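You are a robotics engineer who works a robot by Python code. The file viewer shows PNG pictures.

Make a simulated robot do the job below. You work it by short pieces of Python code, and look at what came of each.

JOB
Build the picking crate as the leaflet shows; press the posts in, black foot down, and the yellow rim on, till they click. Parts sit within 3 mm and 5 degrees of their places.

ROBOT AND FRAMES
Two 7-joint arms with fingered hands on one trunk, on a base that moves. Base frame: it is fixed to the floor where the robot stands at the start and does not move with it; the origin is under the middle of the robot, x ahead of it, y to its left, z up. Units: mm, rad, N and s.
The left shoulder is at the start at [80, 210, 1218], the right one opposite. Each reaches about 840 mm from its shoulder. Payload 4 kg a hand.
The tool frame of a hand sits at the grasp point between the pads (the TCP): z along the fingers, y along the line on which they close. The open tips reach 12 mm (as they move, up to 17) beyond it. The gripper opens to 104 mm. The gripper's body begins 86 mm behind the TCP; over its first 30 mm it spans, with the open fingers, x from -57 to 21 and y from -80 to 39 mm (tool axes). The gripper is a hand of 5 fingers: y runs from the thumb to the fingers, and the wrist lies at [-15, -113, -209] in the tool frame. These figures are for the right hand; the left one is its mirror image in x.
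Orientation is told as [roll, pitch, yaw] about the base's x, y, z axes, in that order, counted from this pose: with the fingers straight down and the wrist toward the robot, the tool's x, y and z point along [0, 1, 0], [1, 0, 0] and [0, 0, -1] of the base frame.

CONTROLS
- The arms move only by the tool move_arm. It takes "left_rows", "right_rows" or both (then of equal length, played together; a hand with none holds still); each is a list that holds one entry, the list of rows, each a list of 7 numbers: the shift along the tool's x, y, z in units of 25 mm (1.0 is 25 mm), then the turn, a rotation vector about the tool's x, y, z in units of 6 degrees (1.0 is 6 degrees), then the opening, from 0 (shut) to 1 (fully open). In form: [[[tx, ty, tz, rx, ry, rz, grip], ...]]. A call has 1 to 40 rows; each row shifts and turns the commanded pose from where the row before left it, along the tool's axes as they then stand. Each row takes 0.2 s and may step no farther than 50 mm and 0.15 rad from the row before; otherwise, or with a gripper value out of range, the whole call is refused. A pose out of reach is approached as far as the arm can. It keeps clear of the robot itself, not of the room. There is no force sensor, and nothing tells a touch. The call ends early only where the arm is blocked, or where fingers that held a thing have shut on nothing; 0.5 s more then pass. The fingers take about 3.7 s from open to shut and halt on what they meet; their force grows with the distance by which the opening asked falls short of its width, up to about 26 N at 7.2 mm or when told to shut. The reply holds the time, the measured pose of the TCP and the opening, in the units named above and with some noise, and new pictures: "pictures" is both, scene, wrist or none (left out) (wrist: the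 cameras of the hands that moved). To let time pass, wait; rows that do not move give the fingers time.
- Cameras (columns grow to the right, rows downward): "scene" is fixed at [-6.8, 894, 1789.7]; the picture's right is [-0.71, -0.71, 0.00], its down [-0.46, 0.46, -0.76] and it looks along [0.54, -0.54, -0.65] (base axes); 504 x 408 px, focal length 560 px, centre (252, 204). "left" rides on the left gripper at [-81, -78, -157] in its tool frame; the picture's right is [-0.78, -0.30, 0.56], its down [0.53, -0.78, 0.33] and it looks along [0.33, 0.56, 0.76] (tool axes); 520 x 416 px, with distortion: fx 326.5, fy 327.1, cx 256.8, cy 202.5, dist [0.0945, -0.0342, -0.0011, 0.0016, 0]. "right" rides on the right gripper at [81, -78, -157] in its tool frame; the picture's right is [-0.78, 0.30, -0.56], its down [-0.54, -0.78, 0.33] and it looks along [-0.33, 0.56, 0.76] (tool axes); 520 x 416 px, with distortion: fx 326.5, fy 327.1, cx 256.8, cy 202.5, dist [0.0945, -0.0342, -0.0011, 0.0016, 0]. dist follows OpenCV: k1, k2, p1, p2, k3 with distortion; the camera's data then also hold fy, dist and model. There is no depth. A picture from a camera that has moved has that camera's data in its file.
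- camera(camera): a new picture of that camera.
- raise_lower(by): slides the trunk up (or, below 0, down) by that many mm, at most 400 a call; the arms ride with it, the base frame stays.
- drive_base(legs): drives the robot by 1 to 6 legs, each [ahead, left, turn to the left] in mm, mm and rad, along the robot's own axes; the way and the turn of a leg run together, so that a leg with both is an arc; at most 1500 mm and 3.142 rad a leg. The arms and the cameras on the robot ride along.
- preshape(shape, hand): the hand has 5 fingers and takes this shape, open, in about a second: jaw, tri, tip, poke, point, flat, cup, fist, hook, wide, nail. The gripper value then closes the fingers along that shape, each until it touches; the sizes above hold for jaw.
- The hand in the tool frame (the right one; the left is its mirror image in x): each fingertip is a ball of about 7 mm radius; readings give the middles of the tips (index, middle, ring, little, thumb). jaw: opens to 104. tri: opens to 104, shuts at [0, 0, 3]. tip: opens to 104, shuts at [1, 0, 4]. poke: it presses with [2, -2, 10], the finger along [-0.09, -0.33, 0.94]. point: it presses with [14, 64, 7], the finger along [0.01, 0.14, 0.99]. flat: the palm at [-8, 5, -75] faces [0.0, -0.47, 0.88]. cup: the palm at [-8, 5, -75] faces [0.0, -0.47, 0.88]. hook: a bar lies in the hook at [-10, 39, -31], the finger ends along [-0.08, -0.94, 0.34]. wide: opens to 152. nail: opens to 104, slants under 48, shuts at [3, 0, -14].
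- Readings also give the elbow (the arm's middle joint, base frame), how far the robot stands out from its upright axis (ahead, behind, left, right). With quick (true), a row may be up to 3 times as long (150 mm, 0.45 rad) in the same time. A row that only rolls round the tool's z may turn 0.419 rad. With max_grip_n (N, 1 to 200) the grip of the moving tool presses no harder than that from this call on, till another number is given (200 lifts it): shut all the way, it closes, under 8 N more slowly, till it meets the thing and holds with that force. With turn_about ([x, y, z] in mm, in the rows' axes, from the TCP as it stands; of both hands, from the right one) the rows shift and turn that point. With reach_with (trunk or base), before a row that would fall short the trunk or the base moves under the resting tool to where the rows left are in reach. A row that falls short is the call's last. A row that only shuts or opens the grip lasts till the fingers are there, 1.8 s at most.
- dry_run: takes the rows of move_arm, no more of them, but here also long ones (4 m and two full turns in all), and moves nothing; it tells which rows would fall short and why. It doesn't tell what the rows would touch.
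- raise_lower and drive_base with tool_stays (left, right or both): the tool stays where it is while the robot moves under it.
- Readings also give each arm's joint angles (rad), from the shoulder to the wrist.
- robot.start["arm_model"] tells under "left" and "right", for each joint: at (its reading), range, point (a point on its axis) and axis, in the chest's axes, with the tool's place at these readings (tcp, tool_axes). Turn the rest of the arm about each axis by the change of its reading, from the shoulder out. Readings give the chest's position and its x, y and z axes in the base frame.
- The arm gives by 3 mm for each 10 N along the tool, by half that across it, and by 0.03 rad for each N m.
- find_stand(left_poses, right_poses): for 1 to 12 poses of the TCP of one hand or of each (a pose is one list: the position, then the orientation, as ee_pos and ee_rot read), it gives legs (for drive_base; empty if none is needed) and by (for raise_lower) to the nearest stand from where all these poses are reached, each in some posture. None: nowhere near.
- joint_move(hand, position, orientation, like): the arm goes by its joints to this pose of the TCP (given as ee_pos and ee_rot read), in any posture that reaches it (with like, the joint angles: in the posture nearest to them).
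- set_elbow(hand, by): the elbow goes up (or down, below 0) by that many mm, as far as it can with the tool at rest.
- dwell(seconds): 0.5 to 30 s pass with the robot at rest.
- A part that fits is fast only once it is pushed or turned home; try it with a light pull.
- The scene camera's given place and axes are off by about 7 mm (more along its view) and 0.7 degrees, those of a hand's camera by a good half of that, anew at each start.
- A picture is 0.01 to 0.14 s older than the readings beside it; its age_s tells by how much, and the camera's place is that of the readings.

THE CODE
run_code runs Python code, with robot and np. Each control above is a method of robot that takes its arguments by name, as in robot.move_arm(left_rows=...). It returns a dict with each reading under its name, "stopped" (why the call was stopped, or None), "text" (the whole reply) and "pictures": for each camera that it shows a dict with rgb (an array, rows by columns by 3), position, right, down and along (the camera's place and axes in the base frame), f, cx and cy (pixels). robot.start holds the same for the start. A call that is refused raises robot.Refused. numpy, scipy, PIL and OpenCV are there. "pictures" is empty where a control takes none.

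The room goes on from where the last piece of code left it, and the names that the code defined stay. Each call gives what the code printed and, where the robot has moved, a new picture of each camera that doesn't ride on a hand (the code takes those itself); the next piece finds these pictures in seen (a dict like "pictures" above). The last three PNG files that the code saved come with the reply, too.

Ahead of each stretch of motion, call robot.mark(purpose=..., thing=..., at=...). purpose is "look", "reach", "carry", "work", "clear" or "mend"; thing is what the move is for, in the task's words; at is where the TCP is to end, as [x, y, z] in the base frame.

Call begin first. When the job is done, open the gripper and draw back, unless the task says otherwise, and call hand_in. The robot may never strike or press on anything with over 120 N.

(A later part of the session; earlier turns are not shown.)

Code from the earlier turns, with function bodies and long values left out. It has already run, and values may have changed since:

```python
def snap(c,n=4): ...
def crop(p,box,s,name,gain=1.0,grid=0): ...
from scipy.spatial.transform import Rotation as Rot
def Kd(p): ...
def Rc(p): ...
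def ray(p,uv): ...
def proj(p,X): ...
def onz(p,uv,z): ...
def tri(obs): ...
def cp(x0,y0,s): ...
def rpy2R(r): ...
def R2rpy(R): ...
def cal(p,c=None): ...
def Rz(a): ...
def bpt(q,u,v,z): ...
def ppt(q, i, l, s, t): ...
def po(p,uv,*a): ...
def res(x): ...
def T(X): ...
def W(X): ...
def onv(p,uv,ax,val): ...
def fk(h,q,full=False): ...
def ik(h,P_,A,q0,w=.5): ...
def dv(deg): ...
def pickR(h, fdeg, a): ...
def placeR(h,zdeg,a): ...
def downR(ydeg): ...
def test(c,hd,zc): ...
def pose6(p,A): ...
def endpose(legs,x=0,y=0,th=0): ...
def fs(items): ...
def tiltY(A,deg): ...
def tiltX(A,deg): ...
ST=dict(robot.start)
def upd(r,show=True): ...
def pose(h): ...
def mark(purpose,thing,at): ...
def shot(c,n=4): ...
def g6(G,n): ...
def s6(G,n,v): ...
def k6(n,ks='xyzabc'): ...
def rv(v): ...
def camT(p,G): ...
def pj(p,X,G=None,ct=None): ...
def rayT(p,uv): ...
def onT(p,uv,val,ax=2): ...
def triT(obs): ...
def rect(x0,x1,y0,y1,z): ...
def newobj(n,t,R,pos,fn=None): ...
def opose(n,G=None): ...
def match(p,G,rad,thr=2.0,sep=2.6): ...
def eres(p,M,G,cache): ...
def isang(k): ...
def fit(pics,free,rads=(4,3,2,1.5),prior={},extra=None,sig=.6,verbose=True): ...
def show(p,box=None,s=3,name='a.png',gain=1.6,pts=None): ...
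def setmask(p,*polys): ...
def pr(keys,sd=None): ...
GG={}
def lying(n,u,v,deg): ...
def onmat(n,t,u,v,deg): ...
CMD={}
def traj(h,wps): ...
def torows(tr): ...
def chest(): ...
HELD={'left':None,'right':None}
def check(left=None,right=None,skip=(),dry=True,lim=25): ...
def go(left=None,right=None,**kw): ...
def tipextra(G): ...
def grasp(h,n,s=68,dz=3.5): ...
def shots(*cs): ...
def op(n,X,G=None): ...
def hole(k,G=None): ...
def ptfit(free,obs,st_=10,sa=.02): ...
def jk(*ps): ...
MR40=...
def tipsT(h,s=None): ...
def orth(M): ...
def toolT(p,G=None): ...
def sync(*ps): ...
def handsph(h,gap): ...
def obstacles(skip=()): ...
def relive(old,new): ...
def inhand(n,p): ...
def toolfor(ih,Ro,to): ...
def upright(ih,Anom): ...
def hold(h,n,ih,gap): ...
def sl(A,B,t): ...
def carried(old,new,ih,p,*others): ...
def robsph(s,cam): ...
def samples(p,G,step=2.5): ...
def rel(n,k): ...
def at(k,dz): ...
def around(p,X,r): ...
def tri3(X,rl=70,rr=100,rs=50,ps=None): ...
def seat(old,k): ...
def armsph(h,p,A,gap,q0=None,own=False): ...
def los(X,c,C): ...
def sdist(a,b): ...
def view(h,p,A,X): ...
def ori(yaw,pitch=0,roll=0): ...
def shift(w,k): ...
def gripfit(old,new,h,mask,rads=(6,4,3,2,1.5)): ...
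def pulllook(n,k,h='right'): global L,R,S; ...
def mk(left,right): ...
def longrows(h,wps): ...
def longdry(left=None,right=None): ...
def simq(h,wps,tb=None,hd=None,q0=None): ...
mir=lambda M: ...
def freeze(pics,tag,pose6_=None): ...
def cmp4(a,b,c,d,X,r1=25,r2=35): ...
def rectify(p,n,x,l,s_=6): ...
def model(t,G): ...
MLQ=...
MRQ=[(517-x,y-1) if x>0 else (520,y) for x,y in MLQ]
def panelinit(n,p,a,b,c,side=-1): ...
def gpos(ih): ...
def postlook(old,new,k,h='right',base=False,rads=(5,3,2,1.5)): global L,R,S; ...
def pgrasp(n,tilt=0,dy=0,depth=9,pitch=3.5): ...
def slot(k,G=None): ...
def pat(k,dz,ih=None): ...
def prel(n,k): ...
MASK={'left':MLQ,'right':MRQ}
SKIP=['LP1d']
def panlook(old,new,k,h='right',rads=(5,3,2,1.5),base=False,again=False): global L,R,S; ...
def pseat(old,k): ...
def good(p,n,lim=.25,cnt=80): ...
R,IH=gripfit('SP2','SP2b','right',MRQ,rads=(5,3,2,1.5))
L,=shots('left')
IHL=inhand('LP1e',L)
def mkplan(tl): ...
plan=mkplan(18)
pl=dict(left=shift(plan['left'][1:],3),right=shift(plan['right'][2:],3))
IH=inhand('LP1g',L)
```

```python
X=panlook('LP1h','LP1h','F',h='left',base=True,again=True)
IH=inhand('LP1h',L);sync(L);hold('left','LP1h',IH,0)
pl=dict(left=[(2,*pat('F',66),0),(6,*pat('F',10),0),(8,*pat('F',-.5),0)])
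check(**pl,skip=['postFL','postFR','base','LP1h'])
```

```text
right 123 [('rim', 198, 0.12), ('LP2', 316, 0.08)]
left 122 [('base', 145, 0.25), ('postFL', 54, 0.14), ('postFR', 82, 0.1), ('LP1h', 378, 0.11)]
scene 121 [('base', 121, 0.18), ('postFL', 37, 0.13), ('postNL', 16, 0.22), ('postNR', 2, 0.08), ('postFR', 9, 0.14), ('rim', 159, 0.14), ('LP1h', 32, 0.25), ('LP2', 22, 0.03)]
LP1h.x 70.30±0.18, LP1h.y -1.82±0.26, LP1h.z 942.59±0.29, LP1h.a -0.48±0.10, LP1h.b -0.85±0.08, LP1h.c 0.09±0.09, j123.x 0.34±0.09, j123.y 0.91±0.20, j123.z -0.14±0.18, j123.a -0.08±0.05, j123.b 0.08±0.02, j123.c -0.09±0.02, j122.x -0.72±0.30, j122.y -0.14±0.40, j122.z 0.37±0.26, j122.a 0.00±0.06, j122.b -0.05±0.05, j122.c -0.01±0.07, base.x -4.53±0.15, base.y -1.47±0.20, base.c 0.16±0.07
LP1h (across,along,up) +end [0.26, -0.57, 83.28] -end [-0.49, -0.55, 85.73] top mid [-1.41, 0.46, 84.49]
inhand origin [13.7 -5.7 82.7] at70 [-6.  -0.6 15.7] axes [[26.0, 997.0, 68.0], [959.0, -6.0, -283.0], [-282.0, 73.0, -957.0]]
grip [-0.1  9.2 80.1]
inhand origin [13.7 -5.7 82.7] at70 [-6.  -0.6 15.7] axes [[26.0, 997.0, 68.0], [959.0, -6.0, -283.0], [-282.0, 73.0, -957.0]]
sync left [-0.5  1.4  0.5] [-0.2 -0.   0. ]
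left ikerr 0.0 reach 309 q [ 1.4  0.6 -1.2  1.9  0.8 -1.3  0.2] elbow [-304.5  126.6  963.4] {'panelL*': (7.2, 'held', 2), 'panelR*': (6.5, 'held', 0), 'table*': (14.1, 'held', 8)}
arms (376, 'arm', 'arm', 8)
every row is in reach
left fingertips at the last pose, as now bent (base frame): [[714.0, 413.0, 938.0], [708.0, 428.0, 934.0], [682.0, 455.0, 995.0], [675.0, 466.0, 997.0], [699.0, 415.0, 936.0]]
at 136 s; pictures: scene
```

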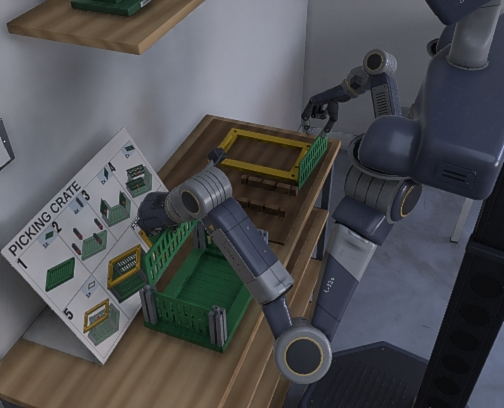

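```python
r=go(**pl)
X=panlook('LP1h','LP1i','F',h='left',base=True)
show(L,(0,0,520,416),2,'a.png')
```

```text
t 138.3 stopped None chest z 1216.9
["left joints allow a turn about the tool's z of: [3.316, -2.443]"]
left at [ 70.2   9.1 940.9] err [ 0.2  0.1 -0.1] [ 0.1 -0.2 -0. ] gap 1.3 q [1.48, 0.61, -1.2, 1.94, 0.79, -1.32, 0.25] elbow [-308.4  134.5  965.5]
  tips [[-7.8, 7.2, 3.9], [9.2, 5.6, 3.1], [24.6, -3.9, -66.5], [37.6, -6.2, -70.7], [0.8, -6.7, 2.6]]
right 126 [('rim', 198, 0.11), ('LP2', 318, 0.08)]
left 125 [('base', 78, 0.22), ('postFL', 1, 1.36), ('postFR', 84, 0.16), ('LP1i', 348, 0.08)]
scene 124 [('base', 104, 0.27), ('postFL', 37, 0.15), ('postNL', 19, 0.12), ('postNR', 2, 0.03), ('rim', 185, 0.14), ('LP1i', 19, 0.27), ('LP2', 22, 0.03)]
LP1i.x 68.84±0.23, LP1i.y -1.89±0.29, LP1i.z 858.48±0.36, LP1i.a 0.16±0.11, LP1i.b 0.19±0.09, LP1i.c 0.15±0.10, j126.x 0.54±0.09, j126.y 0.94±0.20, j126.z -0.16±0.17, j126.a -0.08±0.05, j126.b 0.09±0.02, j126.c -0.10±0.02, j125.x -0.59±0.35, j125.y 0.65±0.36, j125.z 1.31±0.29, j125.a 0.05±0.06, j125.b 0.07±0.06, j125.c 0.11±0.07, base.x -4.77±0.18, base.y -1.75±0.20, base.c -0.04±0.08
LP1i (across,along,up) +end [-1.58, -0.09, 0.41] -end [-1.08, -0.09, 0.37] top mid [-1.09, -0.1, 0.39]
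inhand origin [13.7 -5.7 82.5] at70 [-6.1 -0.5 15.5] axes [[28.0, 997.0, 70.0], [959.0, -6.0, -285.0], [-283.0, 75.0, -956.0]]
grip [-0.2  9.3 79.8]
at 138 s; pictures: scene, a.png
```

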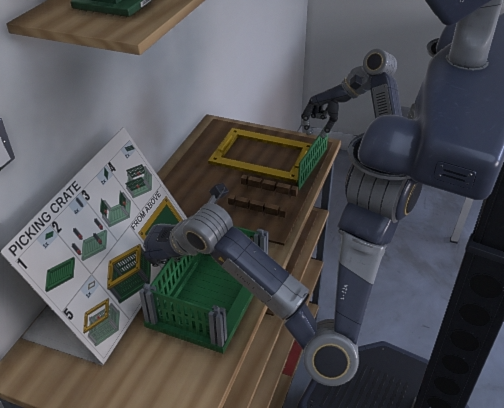

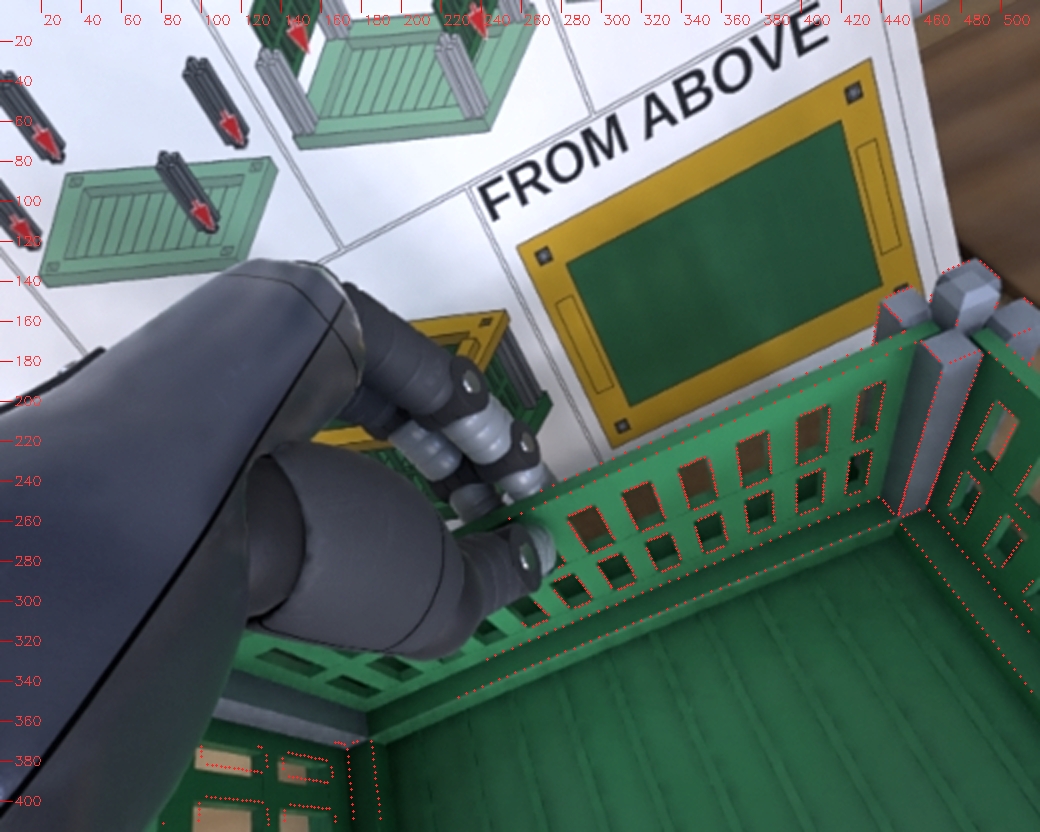

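```python
pseat('LP1i','F');HELD['left']=None;sync(L)
l0,B0,_=CMD['left']
WL=np.array([5,215,1000.]);WA=Rz(np.radians(-45))@tiltY(downR(0),-10)
print(WA)
for k in('FL','NL','FR','NR'):
    Hh=hole(k);Hh=Hh[1] if isinstance(Hh,tuple) else Hh
    print(k,Hh,view('left',WL,WA,np.array([Hh+[0,0,95]])))
pl=dict(left=[(1,l0,B0,.18),(3,l0+[0,3,34],B0,.2),(5,l0+[-8,45,62],sl(B0,WA,.2),.15),(11,WL,WA,0.02)])
check(**pl,skip=['panelF'])
```

```text
sync left [-1.5 -0.6  0.6] [-0.1  0.  -0.1]
[[ 0.7  0.7 -0.1]
 [ 0.7 -0.7 -0.1]
 [-0.2  0.  -1. ]]
FL [ 70.3 113.1 858.1] (array([[266. , 145.5]]), array([ -87.5,  233.3, 1168.4]))
NL [-79.6 113.2 858.1] (array([[468.7, 174.2]]), array([ -87.5,  233.3, 1168.4]))
FR [  70.1 -116.8  858.1] (array([[355.9, -47.8]]), array([ -87.5,  233.3, 1168.4]))
NR [ -79.8 -116.6  858.1] (array([[549.2, -86.8]]), array([ -87.5,  233.3, 1168.4]))
left ikerr 0.0 reach 466 q [ 1.5  1.1 -0.9  1.2  1.6 -1.8 -0.9] elbow [-295.4  232.9 1080.9] {}
arms (377, 'arm', 'arm', 1)
every row is in reach
left fingertips at the last pose, as now bent (base frame): [[570.0, 574.0, 996.0], [576.0, 590.0, 994.0], [577.0, 619.0, 1059.0], [580.0, 632.0, 1062.0], [560.0, 587.0, 997.0]]
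at 138 s; pictures: scene
```

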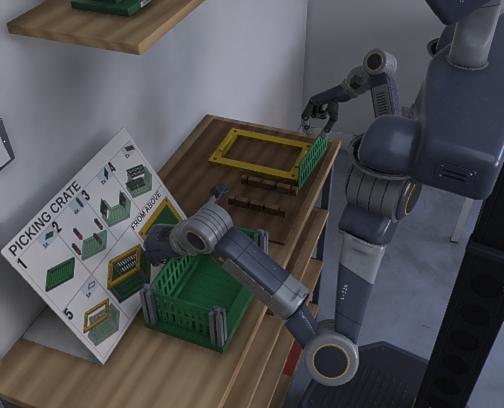

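```python
H4=np.array([hole(k)[1] if isinstance(hole(k),tuple) else hole(k) for k in('FL','NL','FR','NR')])+[0,0,95]
for pos in([5,200,1010.],[20,190,1020.],[40,190,1010.]):
  for yw in(-55,-70,-80):
    for tl in(0,-10):
        WA=Rz(np.radians(yw))@tiltY(downR(0),tl)
        print(pos,yw,tl,view('left',np.array(pos),WA,H4)[0].round().tolist())
print(MLQ)
```

```text
[5, 200, 1010.0] -55 0 [[255.0, 170.0], [451.0, 156.0], [300.0, -34.0], [474.0, -120.0]]
[5, 200, 1010.0] -55 -10 [[245.0, 175.0], [437.0, 180.0], [300.0, -8.0], [461.0, -54.0]]
[5, 200, 1010.0] -70 0 [[233.0, 191.0], [408.0, 134.0], [236.0, 15.0], [364.0, -74.0]]
[5, 200, 1010.0] -70 -10 [[221.0, 194.0], [398.0, 156.0], [233.0, 26.0], [362.0, -32.0]]
[5, 200, 1010.0] -80 0 [[220.0, 207.0], [380.0, 127.0], [201.0, 47.0], [308.0, -42.0]]
[5, 200, 1010.0] -80 -10 [[206.0, 209.0], [372.0, 147.0], [194.0, 51.0], [308.0, -13.0]]
[20, 190, 1020.0] -55 0 [[272.0, 184.0], [483.0, 177.0], [315.0, -24.0], [498.0, -108.0]]
[20, 190, 1020.0] -55 -10 [[262.0, 191.0], [462.0, 201.0], [313.0, 4.0], [480.0, -39.0]]
[20, 190, 1020.0] -70 0 [[252.0, 200.0], [439.0, 146.0], [251.0, 21.0], [386.0, -68.0]]
[20, 190, 1020.0] -70 -10 [[240.0, 205.0], [425.0, 170.0], [247.0, 34.0], [380.0, -24.0]]
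[20, 190, 1020.0] -80 0 [[241.0, 214.0], [410.0, 134.0], [216.0, 51.0], [327.0, -39.0]]
[20, 190, 1020.0] -80 -10 [[227.0, 217.0], [398.0, 156.0], [209.0, 57.0], [325.0, -7.0]]
[40, 190, 1010.0] -55 0 [[286.0, 179.0], [529.0, 168.0], [330.0, -41.0], [533.0, -137.0]]
[40, 190, 1010.0] -55 -10 [[278.0, 187.0], [505.0, 196.0], [329.0, -9.0], [512.0, -60.0]]
[40, 190, 1010.0] -70 0 [[265.0, 191.0], [475.0, 127.0], [261.0, 4.0], [407.0, -96.0]]
[40, 190, 1010.0] -70 -10 [[255.0, 197.0], [459.0, 156.0], [259.0, 20.0], [402.0, -44.0]]
[40, 190, 1010.0] -80 0 [[253.0, 201.0], [439.0, 111.0], [224.0, 35.0], [342.0, -64.0]]
[40, 190, 1010.0] -80 -10 [[242.0, 206.0], [426.0, 138.0], [219.0, 43.0], [342.0, -27.0]]
[(0, 190), (117, 124), (160, 130), (235, 172), (268, 208), (277, 240), (255, 253), (232, 261), (222, 266), (250, 262), (270, 258), (281, 272), (275, 295), (244, 305), (228, 326), (205, 331), (124, 316), (78, 416), (0, 416)]
at 138 s; pictures: none, as the robot has not moved
```

```python
WL=np.array([25,205,1012.]);WA=Rz(np.radians(-52))@tiltY(downR(0),-10)
pl=dict(left=[(1,l0,B0,.18),(3,l0+[0,3,34],B0,.2),(5,l0+[-8,45,62],sl(B0,WA,.2),.15),(11,WL,WA,0.0)])
check(**pl,skip=['panelF'])
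mark('clear','first long panel',WL);r=go(**pl)
S,L,R=shots('scene','left','right')
for q in(S,L,R):q['skip']=list(SKIP)
setmask(L,MLQ);setmask(R,MR40)
fr=k6('base','xyc')+k6('LP2','xyc')+k6('rim','xyc')+jk(R,L)
sd=fit([R,L,S],fr,rads=(4,3,2,1.5));pr(fr,sd)
print(toolT(R)[0],opose('LP2')[1])
show(L,(0,0,520,416),2,'a.png')
```

```text
left ikerr 0.0 reach 484 q [ 1.4  1.2 -1.   1.1  1.6 -1.8 -1. ] elbow [-269.5  238.6 1103. ] {}
arms (377, 'arm', 'arm', 1)
every row is in reach
left fingertips at the last pose, as now bent (base frame): [[591.0, 572.0, 1008.0], [599.0, 588.0, 1006.0], [604.0, 617.0, 1071.0], [608.0, 629.0, 1074.0], [583.0, 586.0, 1009.0]]
t 142.5 stopped None chest z 1217.9
["left joints allow a turn about the tool's z of: [0.873, -3.142]"]
left at [  26.   205.8 1009.1] err [ 1.   0.8 -2.9] [0.1 0.3 0.4] gap 0.0 q [1.42, 1.19, -0.92, 1.15, 1.6, -1.83, -1.01] elbow [-265.9  232.3 1094.6]
  tips [[-9.8, 2.9, 4.2], [9.6, 2.6, 3.6], [25.0, -6.7, -60.5], [36.0, -6.0, -67.0], [0.2, -6.0, 2.4]]
right 129 [('rim', 198, 0.08), ('LP2', 315, 0.09)]
left 128 [('base', 243, 0.27), ('postFL', 105, 0.15), ('postNL', 63, 0.09), ('postNR', 41, 0.17), ('postFR', 43, 0.1)]
scene 127 [('base', 44, 0.24), ('postNR', 8, 0.16), ('postFR', 7, 0.1), ('rim', 184, 0.14), ('LP2', 23, 0.07)]
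base.x -4.88±0.30, base.y -1.77±0.41, base.c 0.19±0.07, LP2.x -78.73±0.31, LP2.y -514.89±0.30, LP2.c -3.64±0.09, rim.x 75.33±0.34, rim.y -521.71±0.24, rim.c 91.21±0.09, j129.x 0.10±0.33, j129.y -0.18±0.41, j129.z -0.96±0.19, j129.a -0.04±0.05, j129.b -0.03±0.03, j129.c -0.00±0.07, j128.x -0.12±0.46, j128.y 0.71±0.43, j128.z -1.09±0.23, j128.a -0.05±0.04, j128.b -0.02±0.05, j128.c 0.00±0.07
[ -77.2 -526.6  961.5] [ -78.7 -514.9  849.2]
at 143 s; pictures: scene, a.png
```

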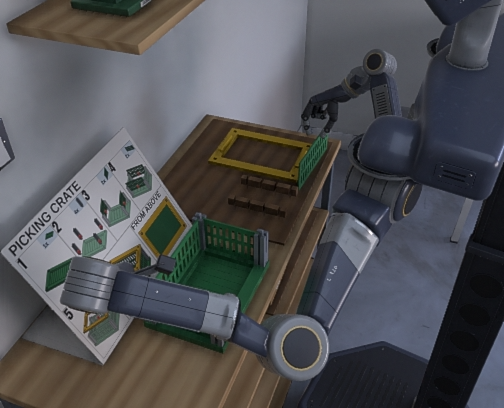

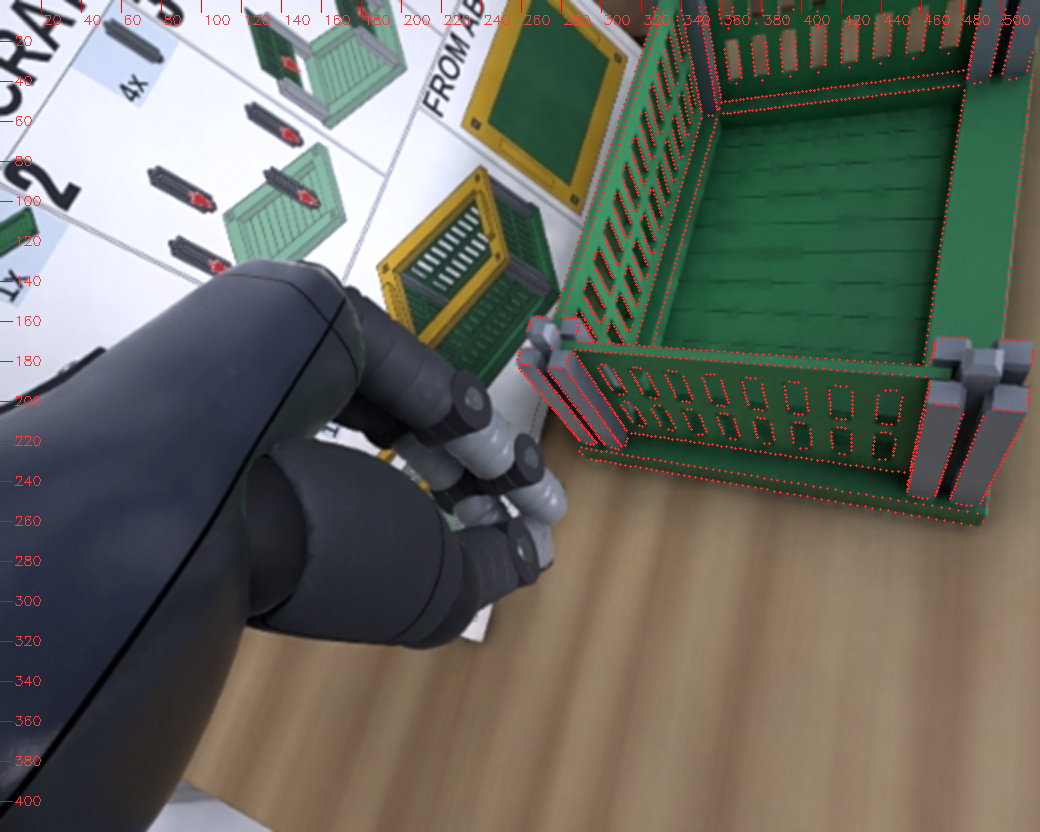

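```python
MLS=[(0,190),(117,124),(160,126),(235,172),(270,205),(288,250),(280,285),(244,305),(228,326),(205,331),(124,316),(78,416),(0,416)];MASK['left']=MLS
sync(R,L);RLP2=R
gp,gA=pgrasp('LP2',18,dy=-8.5,depth=9.5)
pl=dict(right=[(2,gp+[0,0,12],gA,.18),(4,gp,gA,.15),(5,gp,gA,0)])
check(**pl,skip=['LP2'])
mark('reach','second long panel',gp);r=go(**pl,max_grip_n=12)
R,IH=gripfit('LP2','LP2b','right',MRQ);print(gpos(IH));MASK['right']=MRQ
show(R,(0,0,520,416),2,'a.png')
```

```text
sync right [ 2.4 -2.4 -1.6] [0.2 0.  0.3]
sync left [ 1.3 -0.1 -1.7] [-0.   0.3  0.3]
right ikerr 0.0 reach 251 q [-0.2  0.1  0.8  2.1  0.6 -1.8 -0.3] elbow [-361.3 -431.3  918.9] {}
arms (440, 'arm', 'arm', 0)
every row is in reach
right fingertips at the last pose, as now bent (base frame): [[786.0, -115.0, 933.0], [790.0, -130.0, 928.0], [776.0, -172.0, 978.0], [779.0, -184.0, 980.0], [755.0, -135.0, 929.0]]
t 145.4 stopped None chest z 1217.9
["right joints allow a turn about the tool's z of: [4.363, -0.524]"]
right at [ -79.7 -524.6  933.2] err [-0.2 -0.2  0.1] [ 0.   0.2 -0.2] gap 5.1 q [-0.33, 0.15, 0.95, 2.15, 0.55, -1.79, -0.36] elbow [-357.2 -425.3  919.2]
  tips [[7.3, 8.7, 3.1], [-9.3, 8.0, 2.7], [-25.2, -7.1, -61.0], [-35.6, -7.4, -65.7], [1.0, -6.4, 2.3]]
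right 130 [('rim', 207, 0.1)]
right 130 [('rim', 206, 0.11), ('LP2b', 273, 0.27)]
LP2b.x -78.80±0.33, LP2b.y -514.84±0.21, LP2b.z 844.03±0.46, LP2b.a 0.82±0.14, LP2b.b 0.53±0.10, LP2b.c -2.39±0.09, j130.x 0.93±0.40, j130.y -1.06±0.36, j130.z -0.72±0.41, j130.a -0.07±0.06, j130.b -0.02±0.06, j130.c 0.02±0.05
sync right [0.  0.1 0.5] [ 0.2  0.  -0.2]
inhand origin [-18.8  -5.3  87.9] at70 [ 2.1 -0.4 21.3] axes [[-58.0, 997.0, 55.0], [953.0, 39.0, 301.0], [298.0, 70.0, -952.0]]
[-0.4 -7.3 86.4]
at 145 s; pictures: scene, a.png
```

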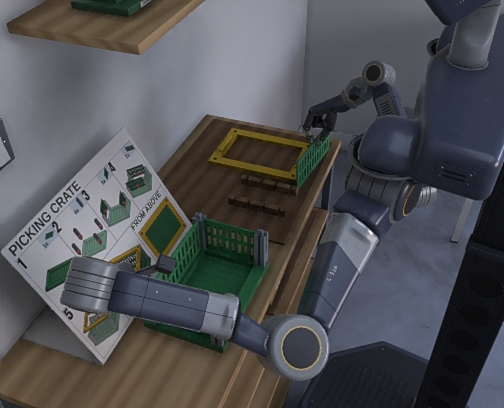

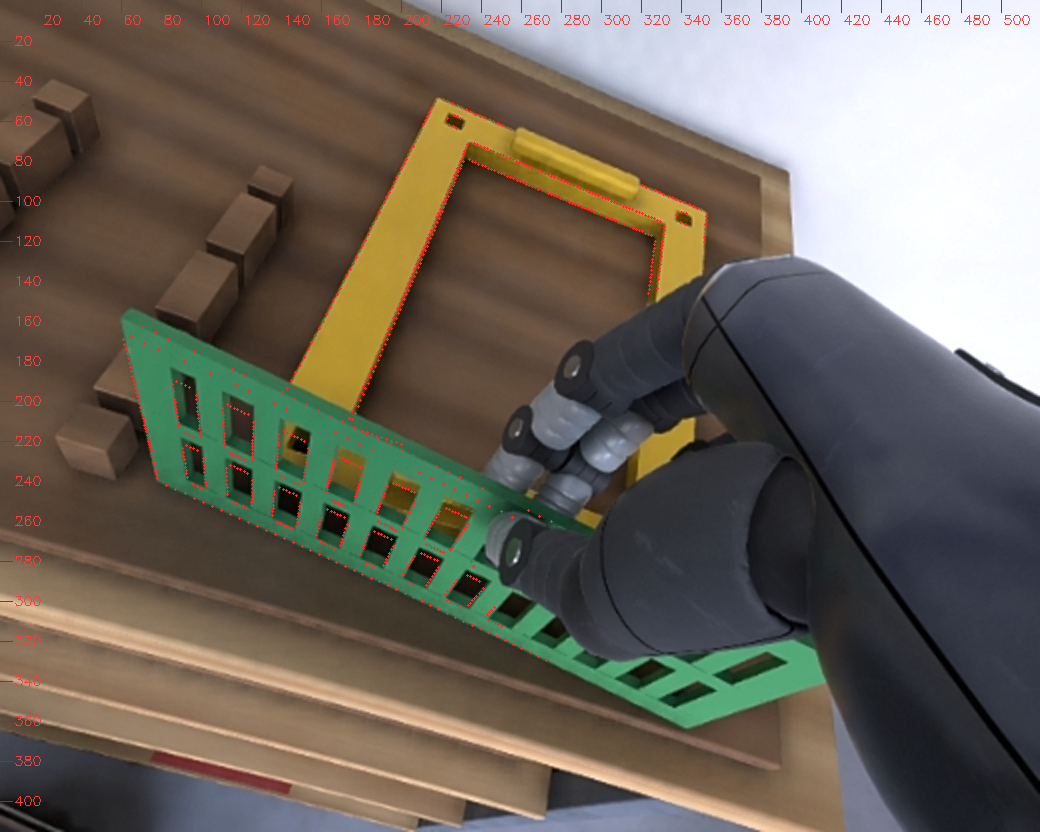

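```python
R,=shots('right');setmask(R,MRQ);R['skip']=['LP2b'];fit([R],jk(R));R['skip']=[]
GG['LP2b.z']=849.2;GG['LP2b.a']=0
sd=fit([R],k6('LP2b','xybc'),rads=(6,4,3,2))
sd=fit([R],k6('LP2b')+jk(R),rads=(3,2,1.5));pr(k6('LP2b')+jk(R),sd)
IH=inhand('LP2b',R);print(gpos(IH));sync(R)
show(R,(0,100,450,400),2,'a.png');print(ST.keys() if hasattr(ST,'keys') else ST)
```

```text
right 131 [('rim', 207, 0.11)]
right 131 [('rim', 203, 0.11), ('LP2b', 388, 0.12)]
right 131 [('rim', 202, 0.11), ('LP2b', 387, 0.09)]
LP2b.x -80.82±0.34, LP2b.y -515.32±0.19, LP2b.z 849.56±0.39, LP2b.a 0.21±0.10, LP2b.b 2.40±0.09, LP2b.c -2.69±0.07, j131.x 0.86±0.44, j131.y -1.05±0.36, j131.z -0.82±0.41, j131.a -0.07±0.06, j131.b -0.03±0.06, j131.c 0.02±0.05
inhand origin [-17.6  -6.9  82.3] at70 [ 4.   0.2 16.1] axes [[-73.0, 994.0, 84.0], [948.0, 43.0, 314.0], [308.0, 102.0, -946.0]]
[-1.  -7.7 80.7]
sync right [-0.   0.  -0.1] [ 0. -0. -0.]
dict_keys(['stopped', 'text', 'time_s', 'left_ee_pos', 'left_ee_rot', 'left_finger_gap', 'left_shape', 'left_fingertips', 'left_joint angles', 'left_elbow', 'right_ee_pos', 'right_ee_rot', 'right_finger_gap', 'right_shape', 'right_fingertips', 'right_joint angles', 'right_elbow', 'trunk travel left (down, up)', 'robot x, y, heading', 'stands out', 'chest position', 'chest axes', 'pictures', 'arm_model', "left joints allow a turn about the tool's z of", "right joints allow a turn about the tool's z of"])
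at 145 s; pictures: a.png
```

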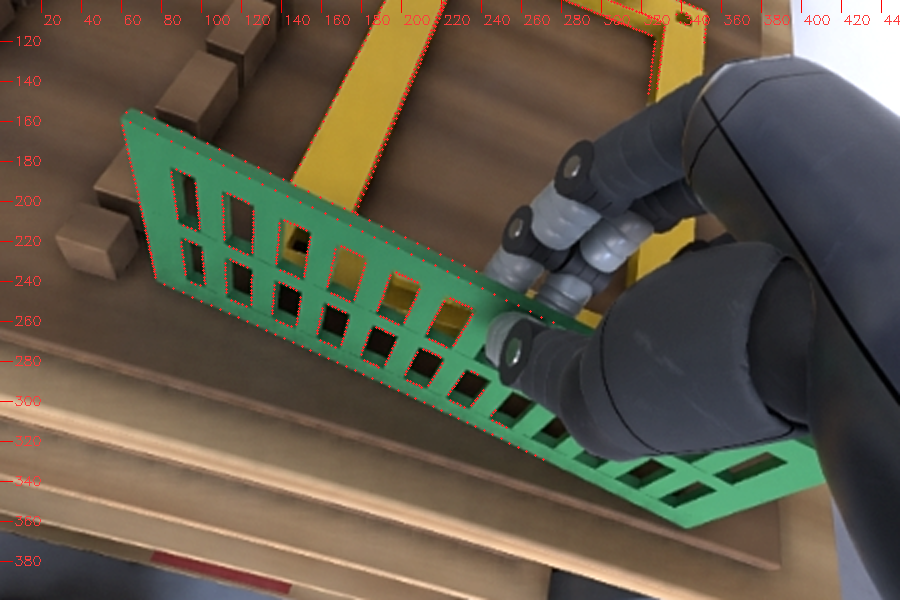

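```python
for i in range(3):
    q=robot.camera(camera='right');print(q.get('time_s'),q.get('right_finger_gap'),q.get('right_fingertips'))
print(ST['time_s'],ST['right_finger_gap'],ST['right_fingertips'])
hold('right','LP2b',IH,0)
p0,A0,_=CMD['right'];hp,hA=pat('N',105)
Au=toolfor(IH,opose('LP2')[0],opose('LP2')[1])[1]
plan=dict(right=[(3,p0+[0,0,38],Au,0),(6,p0+[65,15,68],Au,0),(12,np.array([-25,-300,1062.]),hA,0),(20,hp+[0,-12,16],hA,0),(22,hp,hA,0)])
check(**plan)
```

```text
None None None
None None None
None None None
145.4 5.1 [[7.3, 8.7, 3.1], [-9.3, 8.0, 2.7], [-25.2, -7.1, -61.0], [-35.6, -7.4, -65.7], [1.0, -6.4, 2.3]]
right ikerr 0.0 reach 395 q [-1.1  0.8 -0.1  1.6 -0.4 -1.7  1. ] elbow [-274.5 -277.5  997.9] {'table*': (6.1, 'held', 0), 'mat*': (0.3, 'held', 0), 'rack*': (11.5, 'held', 1), 'rim*': (13.3, 'held', 0), 'LP2b*': (-2.0, 'held', 0), 'LP2b': (-3.4, 'finger', 0), 'postNR*': (6.6, 'held', 22), 'postNL*': (6.6, 'held', 22), 'panelL*': (17.3, 'held', 22), 'panelR*': (17.3, 'held', 22)}
arms (82, 'arm', 'cam', 22)
every row is in reach
right fingertips at the last pose, as now bent (base frame): [[576.0, 355.0, 1046.0], [583.0, 340.0, 1041.0], [579.0, 300.0, 1094.0], [584.0, 289.0, 1096.0], [566.0, 341.0, 1043.0]]
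at 145 s; pictures: scene
```

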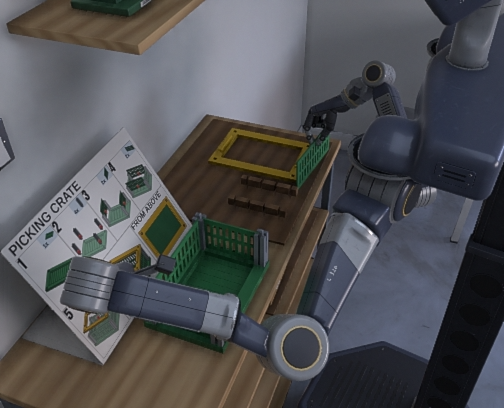

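```python
mark('carry','second long panel',pat('N',0)[0]);r=go(**plan)
X=panlook('LP2b','LP2c','N',rads=(7,5,3,2,1.5))
show(R,(0,0,520,416),2,'a.png');show(L,(0,0,520,416),2,'b.png')
```

```text
t 150.3 stopped None chest z 1218.7
["right joints allow a turn about the tool's z of: [0.873, -4.014]"]
right at [ -83.2  -11.9 1045.1] err [-2.1 -1.  -2. ] [-0.4  0.1 -0.1] gap 3.3 q [-1.21, 0.8, -0.06, 1.6, -0.47, -1.72, 0.94] elbow [-290.  -273.3  990.4]
  tips [[9.4, 8.7, 3.5], [-9.3, 8.0, 2.7], [-25.4, -4.9, -64.4], [-37.0, -5.4, -69.7], [0.9, -6.0, 2.3]]
right 134 [('base', 223, 0.39), ('postFL', 66, 0.11), ('postNL', 105, 0.08), ('postNR', 95, 0.07), ('LP2c', 385, 0.08)]
left 133 [('base', 195, 0.27), ('postFL', 102, 0.15), ('postNL', 61, 0.1), ('postNR', 39, 0.16), ('postFR', 42, 0.11), ('LP2c', 66, 0.21)]
scene 132 [('base', 37, 0.19), ('postNR', 8, 0.23), ('postFR', 7, 0.05), ('rim', 132, 0.14), ('LP2c', 26, 0.14)]
LP2c.x -81.41±0.09, LP2c.y -4.09±0.12, LP2c.z 959.70±0.24, LP2c.a -0.90±0.09, LP2c.b -0.11±0.07, LP2c.c 0.86±0.05, j134.x -0.11±0.20, j134.y -0.00±0.34, j134.z -1.06±0.21, j134.a -0.05±0.05, j134.b -0.04±0.04, j134.c 0.07±0.03, j133.x 0.27±0.20, j133.y 0.46±0.23, j133.z -1.13±0.24, j133.a -0.04±0.05, j133.b 0.06±0.04, j133.c 0.02±0.02
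LP2c (across,along,up) +end [-3.19, -2.1, 99.38] -end [0.02, -2.03, 103.85] top mid [-1.76, -0.22, 101.59]
inhand origin [-18.3  -7.2  82.5] at70 [ 4.3 -0.1 16.7] axes [[-59.0, 994.0, 87.0], [945.0, 28.0, 327.0], [323.0, 102.0, -941.0]]
grip [-0.8 -8.3 81. ]
at 150 s; pictures: scene, a.png, b.png
```

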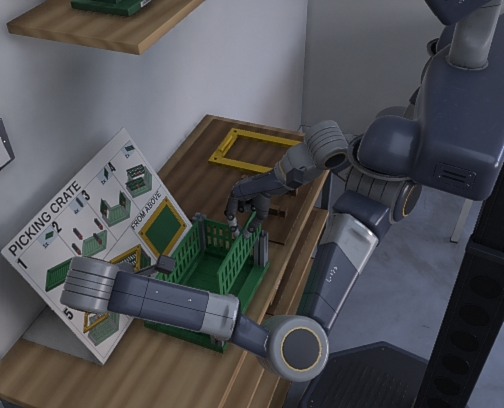

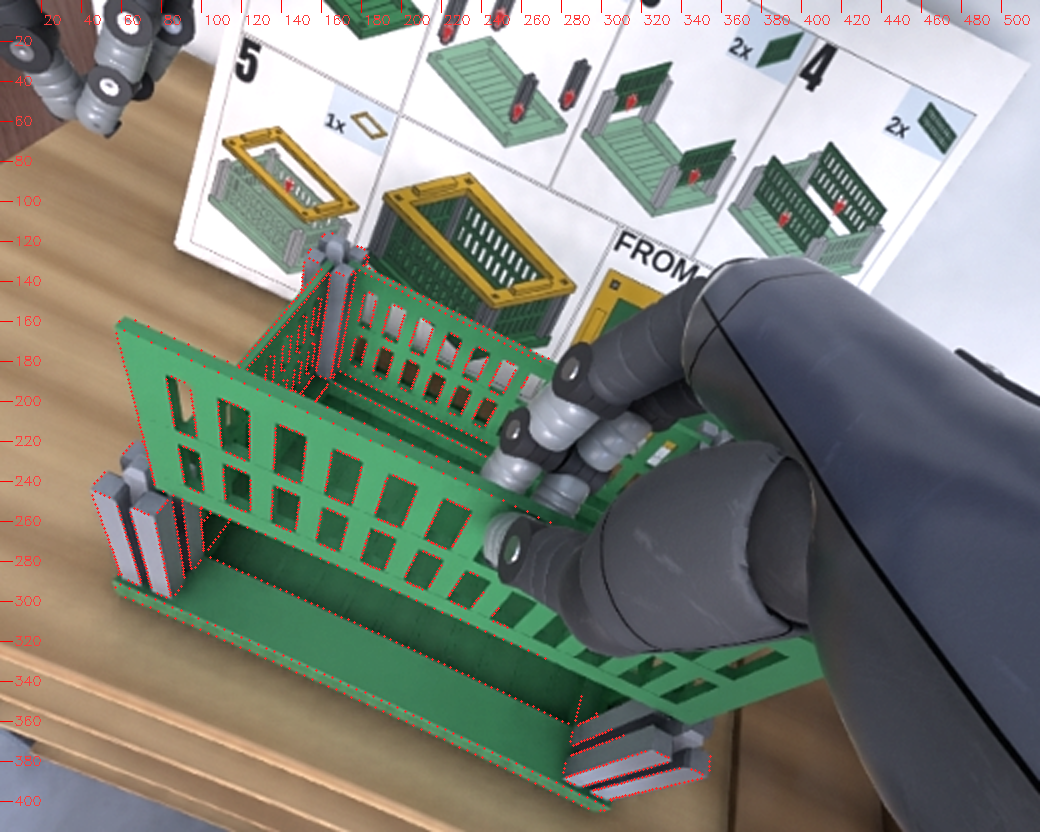

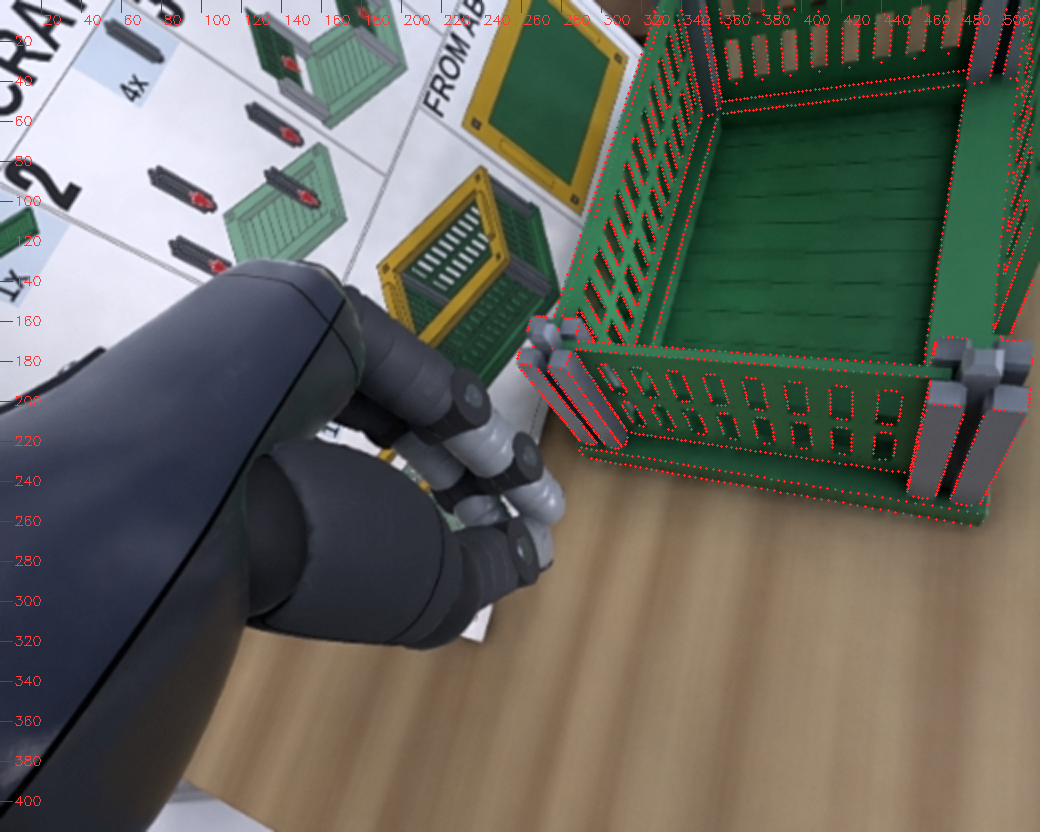

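```python
def psync(p,f=.6):
    h=p['cam'];t,A=toolT(p);t0,A0,g=CMD[h];print('psync',t-t0,np.degrees(Rot.from_matrix(A@A0.T).as_rotvec()));CMD[h]=(t0+f*(t-t0),sl(A0,A,f),g)
IH=inhand('LP2c',R);psync(R);hold('right','LP2c',IH,0)
r=go(right=[(2,*pat('N',100),0),(4,*pat('N',95),0)])
X=panlook('LP2c','LP2d','N')
show(R,(0,150,400,416),3,'a.png')
```

```text
inhand origin [-18.3  -7.2  82.5] at70 [ 4.3 -0.1 16.7] axes [[-59.0, 994.0, 87.0], [945.0, 28.0, 327.0], [323.0, 102.0, -941.0]]
psync [-1.4 -1.  -2.9] [-0.3 -0.   0.1]
t 151.6 stopped None chest z 1218.7
["right joints allow a turn about the tool's z of: [1.047, -4.189]"]
right at [ -82.2  -10.4 1036.4] err [-1.3  1.1 -1. ] [-0.1  0.1  0.3] gap 3.3 q [-1.21, 0.77, -0.06, 1.6, -0.46, -1.7, 0.96] elbow [-290.7 -278.4  992.1]
  tips [[9.4, 8.7, 3.5], [-9.3, 8.0, 2.7], [-25.4, -4.9, -64.4], [-37.0, -5.4, -69.7], [0.9, -6.0, 2.3]]
right 137 [('base', 221, 0.41), ('postFL', 76, 0.15), ('postNL', 107, 0.07), ('postNR', 91, 0.06), ('LP2d', 382, 0.08)]
left 136 [('base', 202, 0.26), ('postFL', 105, 0.14), ('postNL', 63, 0.1), ('postNR', 33, 0.16), ('postFR', 43, 0.12), ('LP2d', 59, 0.21)]
scene 135 [('base', 38, 0.19), ('postNR', 8, 0.16), ('postFR', 7, 0.07), ('rim', 142, 0.14), ('LP2d', 26, 0.07)]
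LP2d.x -80.26±0.09, LP2d.y -1.75±0.12, LP2d.z 952.55±0.24, LP2d.a -0.04±0.09, LP2d.b 0.06±0.06, LP2d.c 0.15±0.05, j137.x -0.62±0.19, j137.y 0.01±0.33, j137.z -0.41±0.21, j137.a -0.00±0.05, j137.b 0.04±0.04, j137.c 0.12±0.03, j136.x 0.03±0.20, j136.y 0.52±0.22, j136.z -1.06±0.23, j136.a -0.05±0.04, j136.b 0.04±0.04, j136.c 0.02±0.02
LP2d (across,along,up) +end [-1.14, 0.27, 94.05] -end [0.28, 0.27, 94.88] top mid [-0.51, 0.61, 94.47]
inhand origin [-18.4  -7.2  82.6] at70 [ 4.2 -0.1 16.7] axes [[-59.0, 994.0, 88.0], [944.0, 27.0, 327.0], [323.0, 102.0, -941.0]]
grip [-0.8 -8.3 81.1]
at 152 s; pictures: scene, a.png
```

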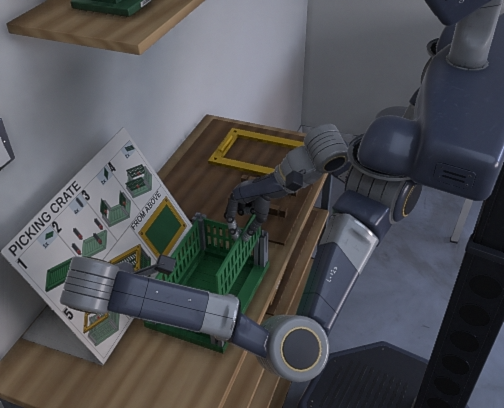

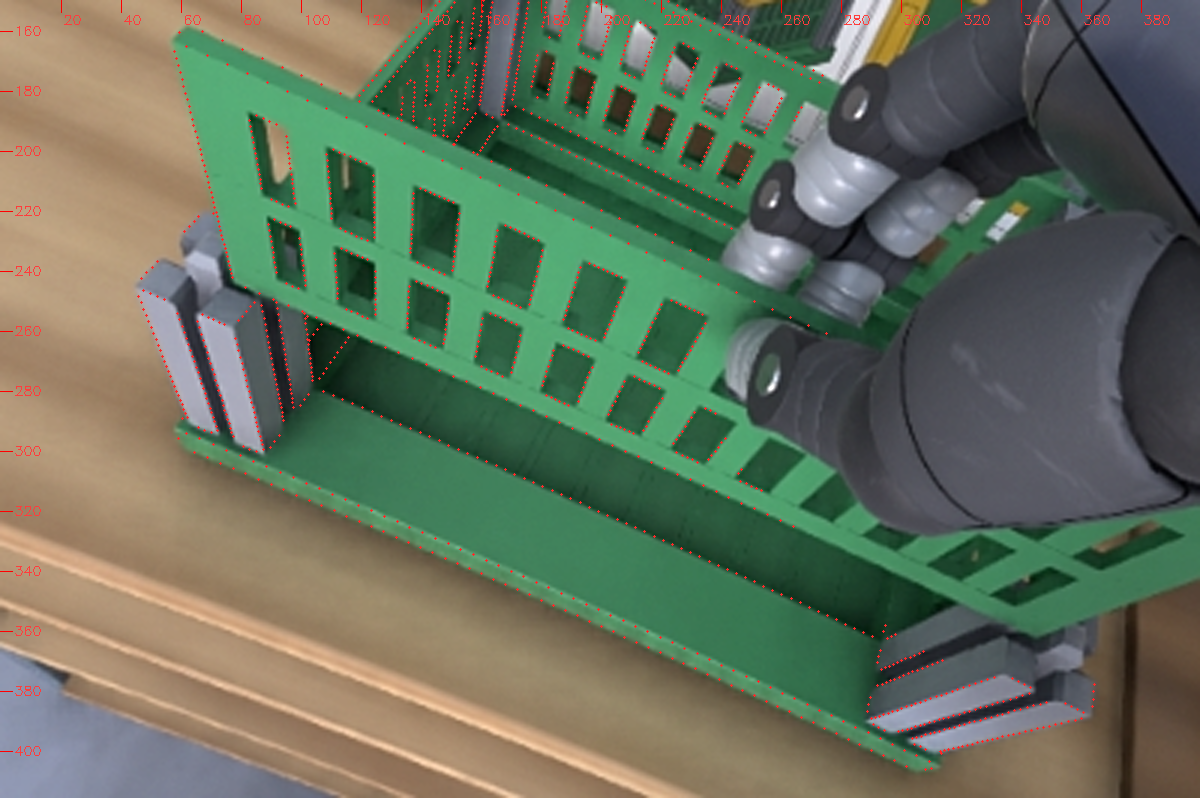

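```python
IH=inhand('LP2d',R);psync(R,.8);hold('right','LP2d',IH,0)
r=go(right=[(1,*pat('N',93),0),(4,*pat('N',83),0)])
X=panlook('LP2d','LP2e','N',base=True)
show(R,(0,150,400,416),3,'a.png')
```

```text
inhand origin [-18.4  -7.2  82.6] at70 [ 4.2 -0.1 16.7] axes [[-59.0, 994.0, 88.0], [944.0, 27.0, 327.0], [323.0, 102.0, -941.0]]
psync [-0.5  0.6 -0.4] [-0.2 -0.1  0.3]
t 152.9 stopped None chest z 1218.7
["right joints allow a turn about the tool's z of: [1.222, -4.189]"]
right at [ -80.8  -10.8 1025.5] err [0.2 0.8 0. ] [ 0.1  0.3 -0.3] gap 3.7 q [-1.21, 0.74, -0.05, 1.6, -0.46, -1.67, 0.98] elbow [-298.2 -282.   986.7]
  tips [[8.5, 9.3, 3.6], [-9.3, 8.0, 2.7], [-25.6, -4.1, -65.1], [-37.2, -5.2, -71.7], [-0.2, -5.7, 1.6]]
right 140 [('base', 216, 0.4), ('postFL', 79, 0.15), ('postNL', 115, 0.07), ('postNR', 90, 0.06), ('LP2e', 380, 0.08)]
left 139 [('base', 200, 0.26), ('postFL', 106, 0.14), ('postNL', 62, 0.09), ('postNR', 29, 0.12), ('postFR', 42, 0.14), ('LP2e', 43, 0.21)]
scene 138 [('base', 38, 0.14), ('postNR', 8, 0.27), ('postFR', 7, 0.14), ('rim', 147, 0.14), ('LP2e', 23, 0.09)]
LP2e.x -79.84±0.21, LP2e.y -2.49±0.41, LP2e.z 941.22±0.24, LP2e.a -0.17±0.10, LP2e.b -0.10±0.06, LP2e.c -0.08±0.07, j140.x 0.68±0.25, j140.y -0.23±0.46, j140.z 0.64±0.20, j140.a -0.05±0.06, j140.b -0.03±0.04, j140.c 0.05±0.06, j139.x 0.04±0.35, j139.y 0.61±0.44, j139.z -1.13±0.24, j139.a -0.03±0.05, j139.b 0.02±0.04, j139.c -0.01±0.06, base.x -5.07±0.21, base.y -1.67±0.41, base.c 0.16±0.06
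LP2e (across,along,up) +end [0.63, -0.61, 83.35] -end [-0.27, -0.61, 82.92] top mid [0.48, -0.79, 83.13]
inhand origin [-18.7  -7.2  82.5] at70 [ 4.  -0.2 16.7] axes [[-60.0, 994.0, 86.0], [944.0, 29.0, 329.0], [325.0, 101.0, -940.0]]
grip [-0.7 -8.2 81.1]
at 153 s; pictures: scene, a.png
```

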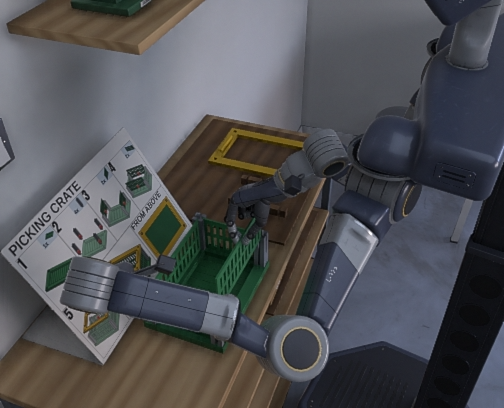

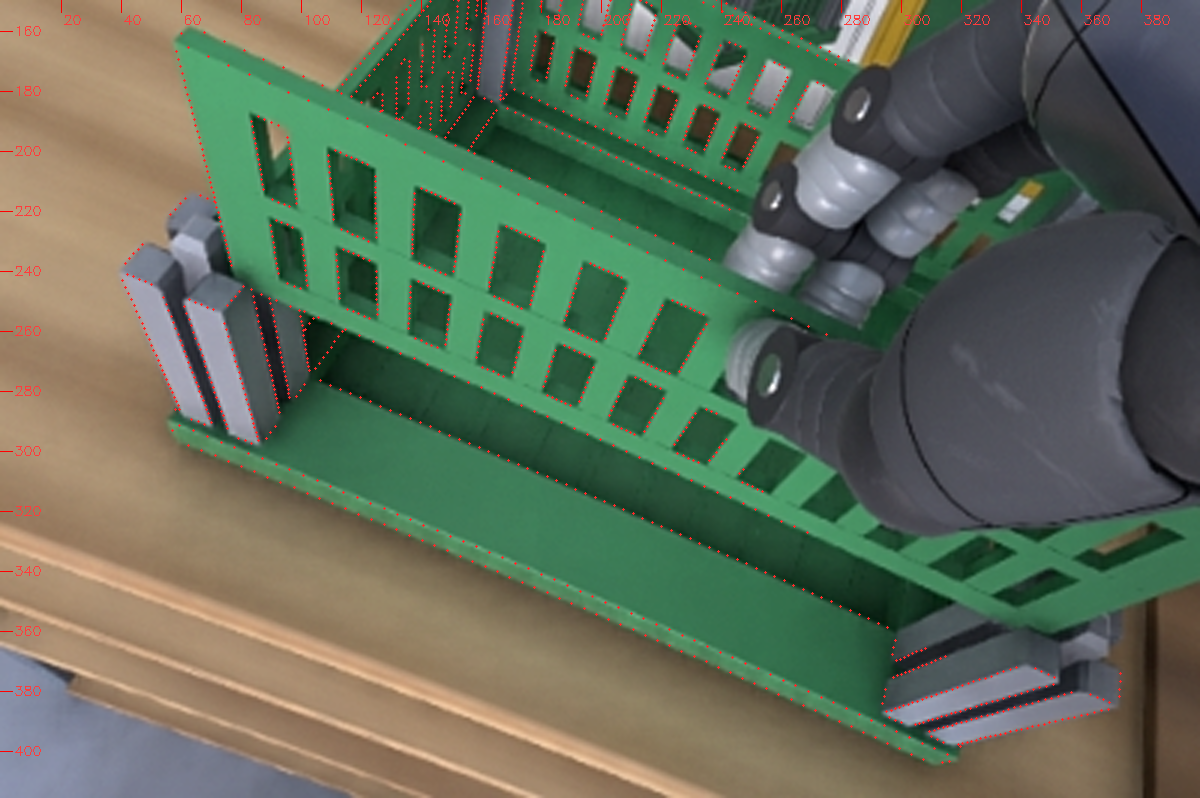

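```python
IH=inhand('LP2e',R);psync(R,.7);hold('right','LP2e',IH,0)
pl=dict(right=[(2,*pat('N',66),0),(6,*pat('N',10),0),(8,*pat('N',-.5),0)])
check(**pl,skip=['base','LP2e'])
r=go(**pl)
X=panlook('LP2e','LP2f','N',base=True)
show(R,(0,0,520,416),2,'a.png');show(L,(200,0,520,300),3,'b.png')
```

```text
inhand origin [-18.7  -7.2  82.5] at70 [ 4.  -0.2 16.7] axes [[-60.0, 994.0, 86.0], [944.0, 29.0, 329.0], [325.0, 101.0, -940.0]]
psync [ 0.3 -0.5  0.2] [ 0.2  0.3 -0.1]
right ikerr 0.0 reach 403 q [-1.2  0.6 -0.   1.5 -0.5 -1.4  1.1] elbow [-318.8 -322.3  954.2] {'postNL*': (-2.0, 'held', 0), 'postNR*': (-2.0, 'held', 0), 'panelL*': (7.2, 'held', 1), 'panelR*': (6.9, 'held', 0), 'table*': (14.1, 'held', 8)}
arms (74, 'arm', 'cam', 3)
every row is in reach
right fingertips at the last pose, as now bent (base frame): [[577.0, 355.0, 943.0], [584.0, 340.0, 937.0], [583.0, 298.0, 996.0], [587.0, 286.0, 996.0], [567.0, 342.0, 940.0]]
t 154.8 stopped None chest z 1218.8
["right joints allow a turn about the tool's z of: [2.269, -4.014]"]
right at [-82.6  -9.3 942.2] err [-1.6  1.9  0.2] [ 0.1  0.1 -0.4] gap 3.7 q [-1.2, 0.56, -0.07, 1.55, -0.48, -1.46, 1.1] elbow [-317.4 -324.8  953. ]
  tips [[8.5, 9.3, 3.6], [-9.3, 8.0, 2.7], [-25.6, -4.1, -65.1], [-37.2, -5.2, -71.7], [-0.2, -5.7, 1.6]]
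right 143 [('base', 176, 0.31), ('postFL', 98, 0.15), ('postNL', 166, 0.11), ('postNR', 31, 0.06), ('LP2f', 345, 0.08)]
left 142 [('base', 222, 0.23), ('postFL', 104, 0.13), ('postNL', 60, 0.11), ('postNR', 8, 1.03), ('postFR', 40, 0.15), ('LP2f', 53, 0.14)]
scene 141 [('base', 23, 0.23), ('postNR', 2, 0.95), ('postFR', 7, 0.15), ('rim', 185, 0.14), ('LP2f', 12, 0.03)]
LP2f.x -80.78±0.28, LP2f.y -1.53±0.42, LP2f.z 858.49±0.18, LP2f.a -0.17±0.10, LP2f.b -0.18±0.06, LP2f.c 0.27±0.07, j143.x 0.22±0.31, j143.y -0.05±0.44, j143.z 0.97±0.16, j143.a -0.03±0.05, j143.b 0.04±0.04, j143.c 0.07±0.06, j142.x 0.35±0.40, j142.y 0.68±0.42, j142.z -0.76±0.24, j142.a -0.06±0.04, j142.b 0.14±0.05, j142.c -0.01±0.06, base.x -5.26±0.28, base.y -1.90±0.41, base.c 0.22±0.06
LP2f (across,along,up) +end [-0.46, 0.66, 0.52] -end [-0.68, 0.66, 0.28] top mid [-0.64, 0.56, 0.4]
inhand origin [-18.9  -7.   82.2] at70 [ 4.  -0.2 16.4] axes [[-56.0, 995.0, 83.0], [943.0, 25.0, 331.0], [328.0, 97.0, -940.0]]
grip [-0.7 -8.  80.8]
at 155 s; pictures: scene, a.png, b.png
```

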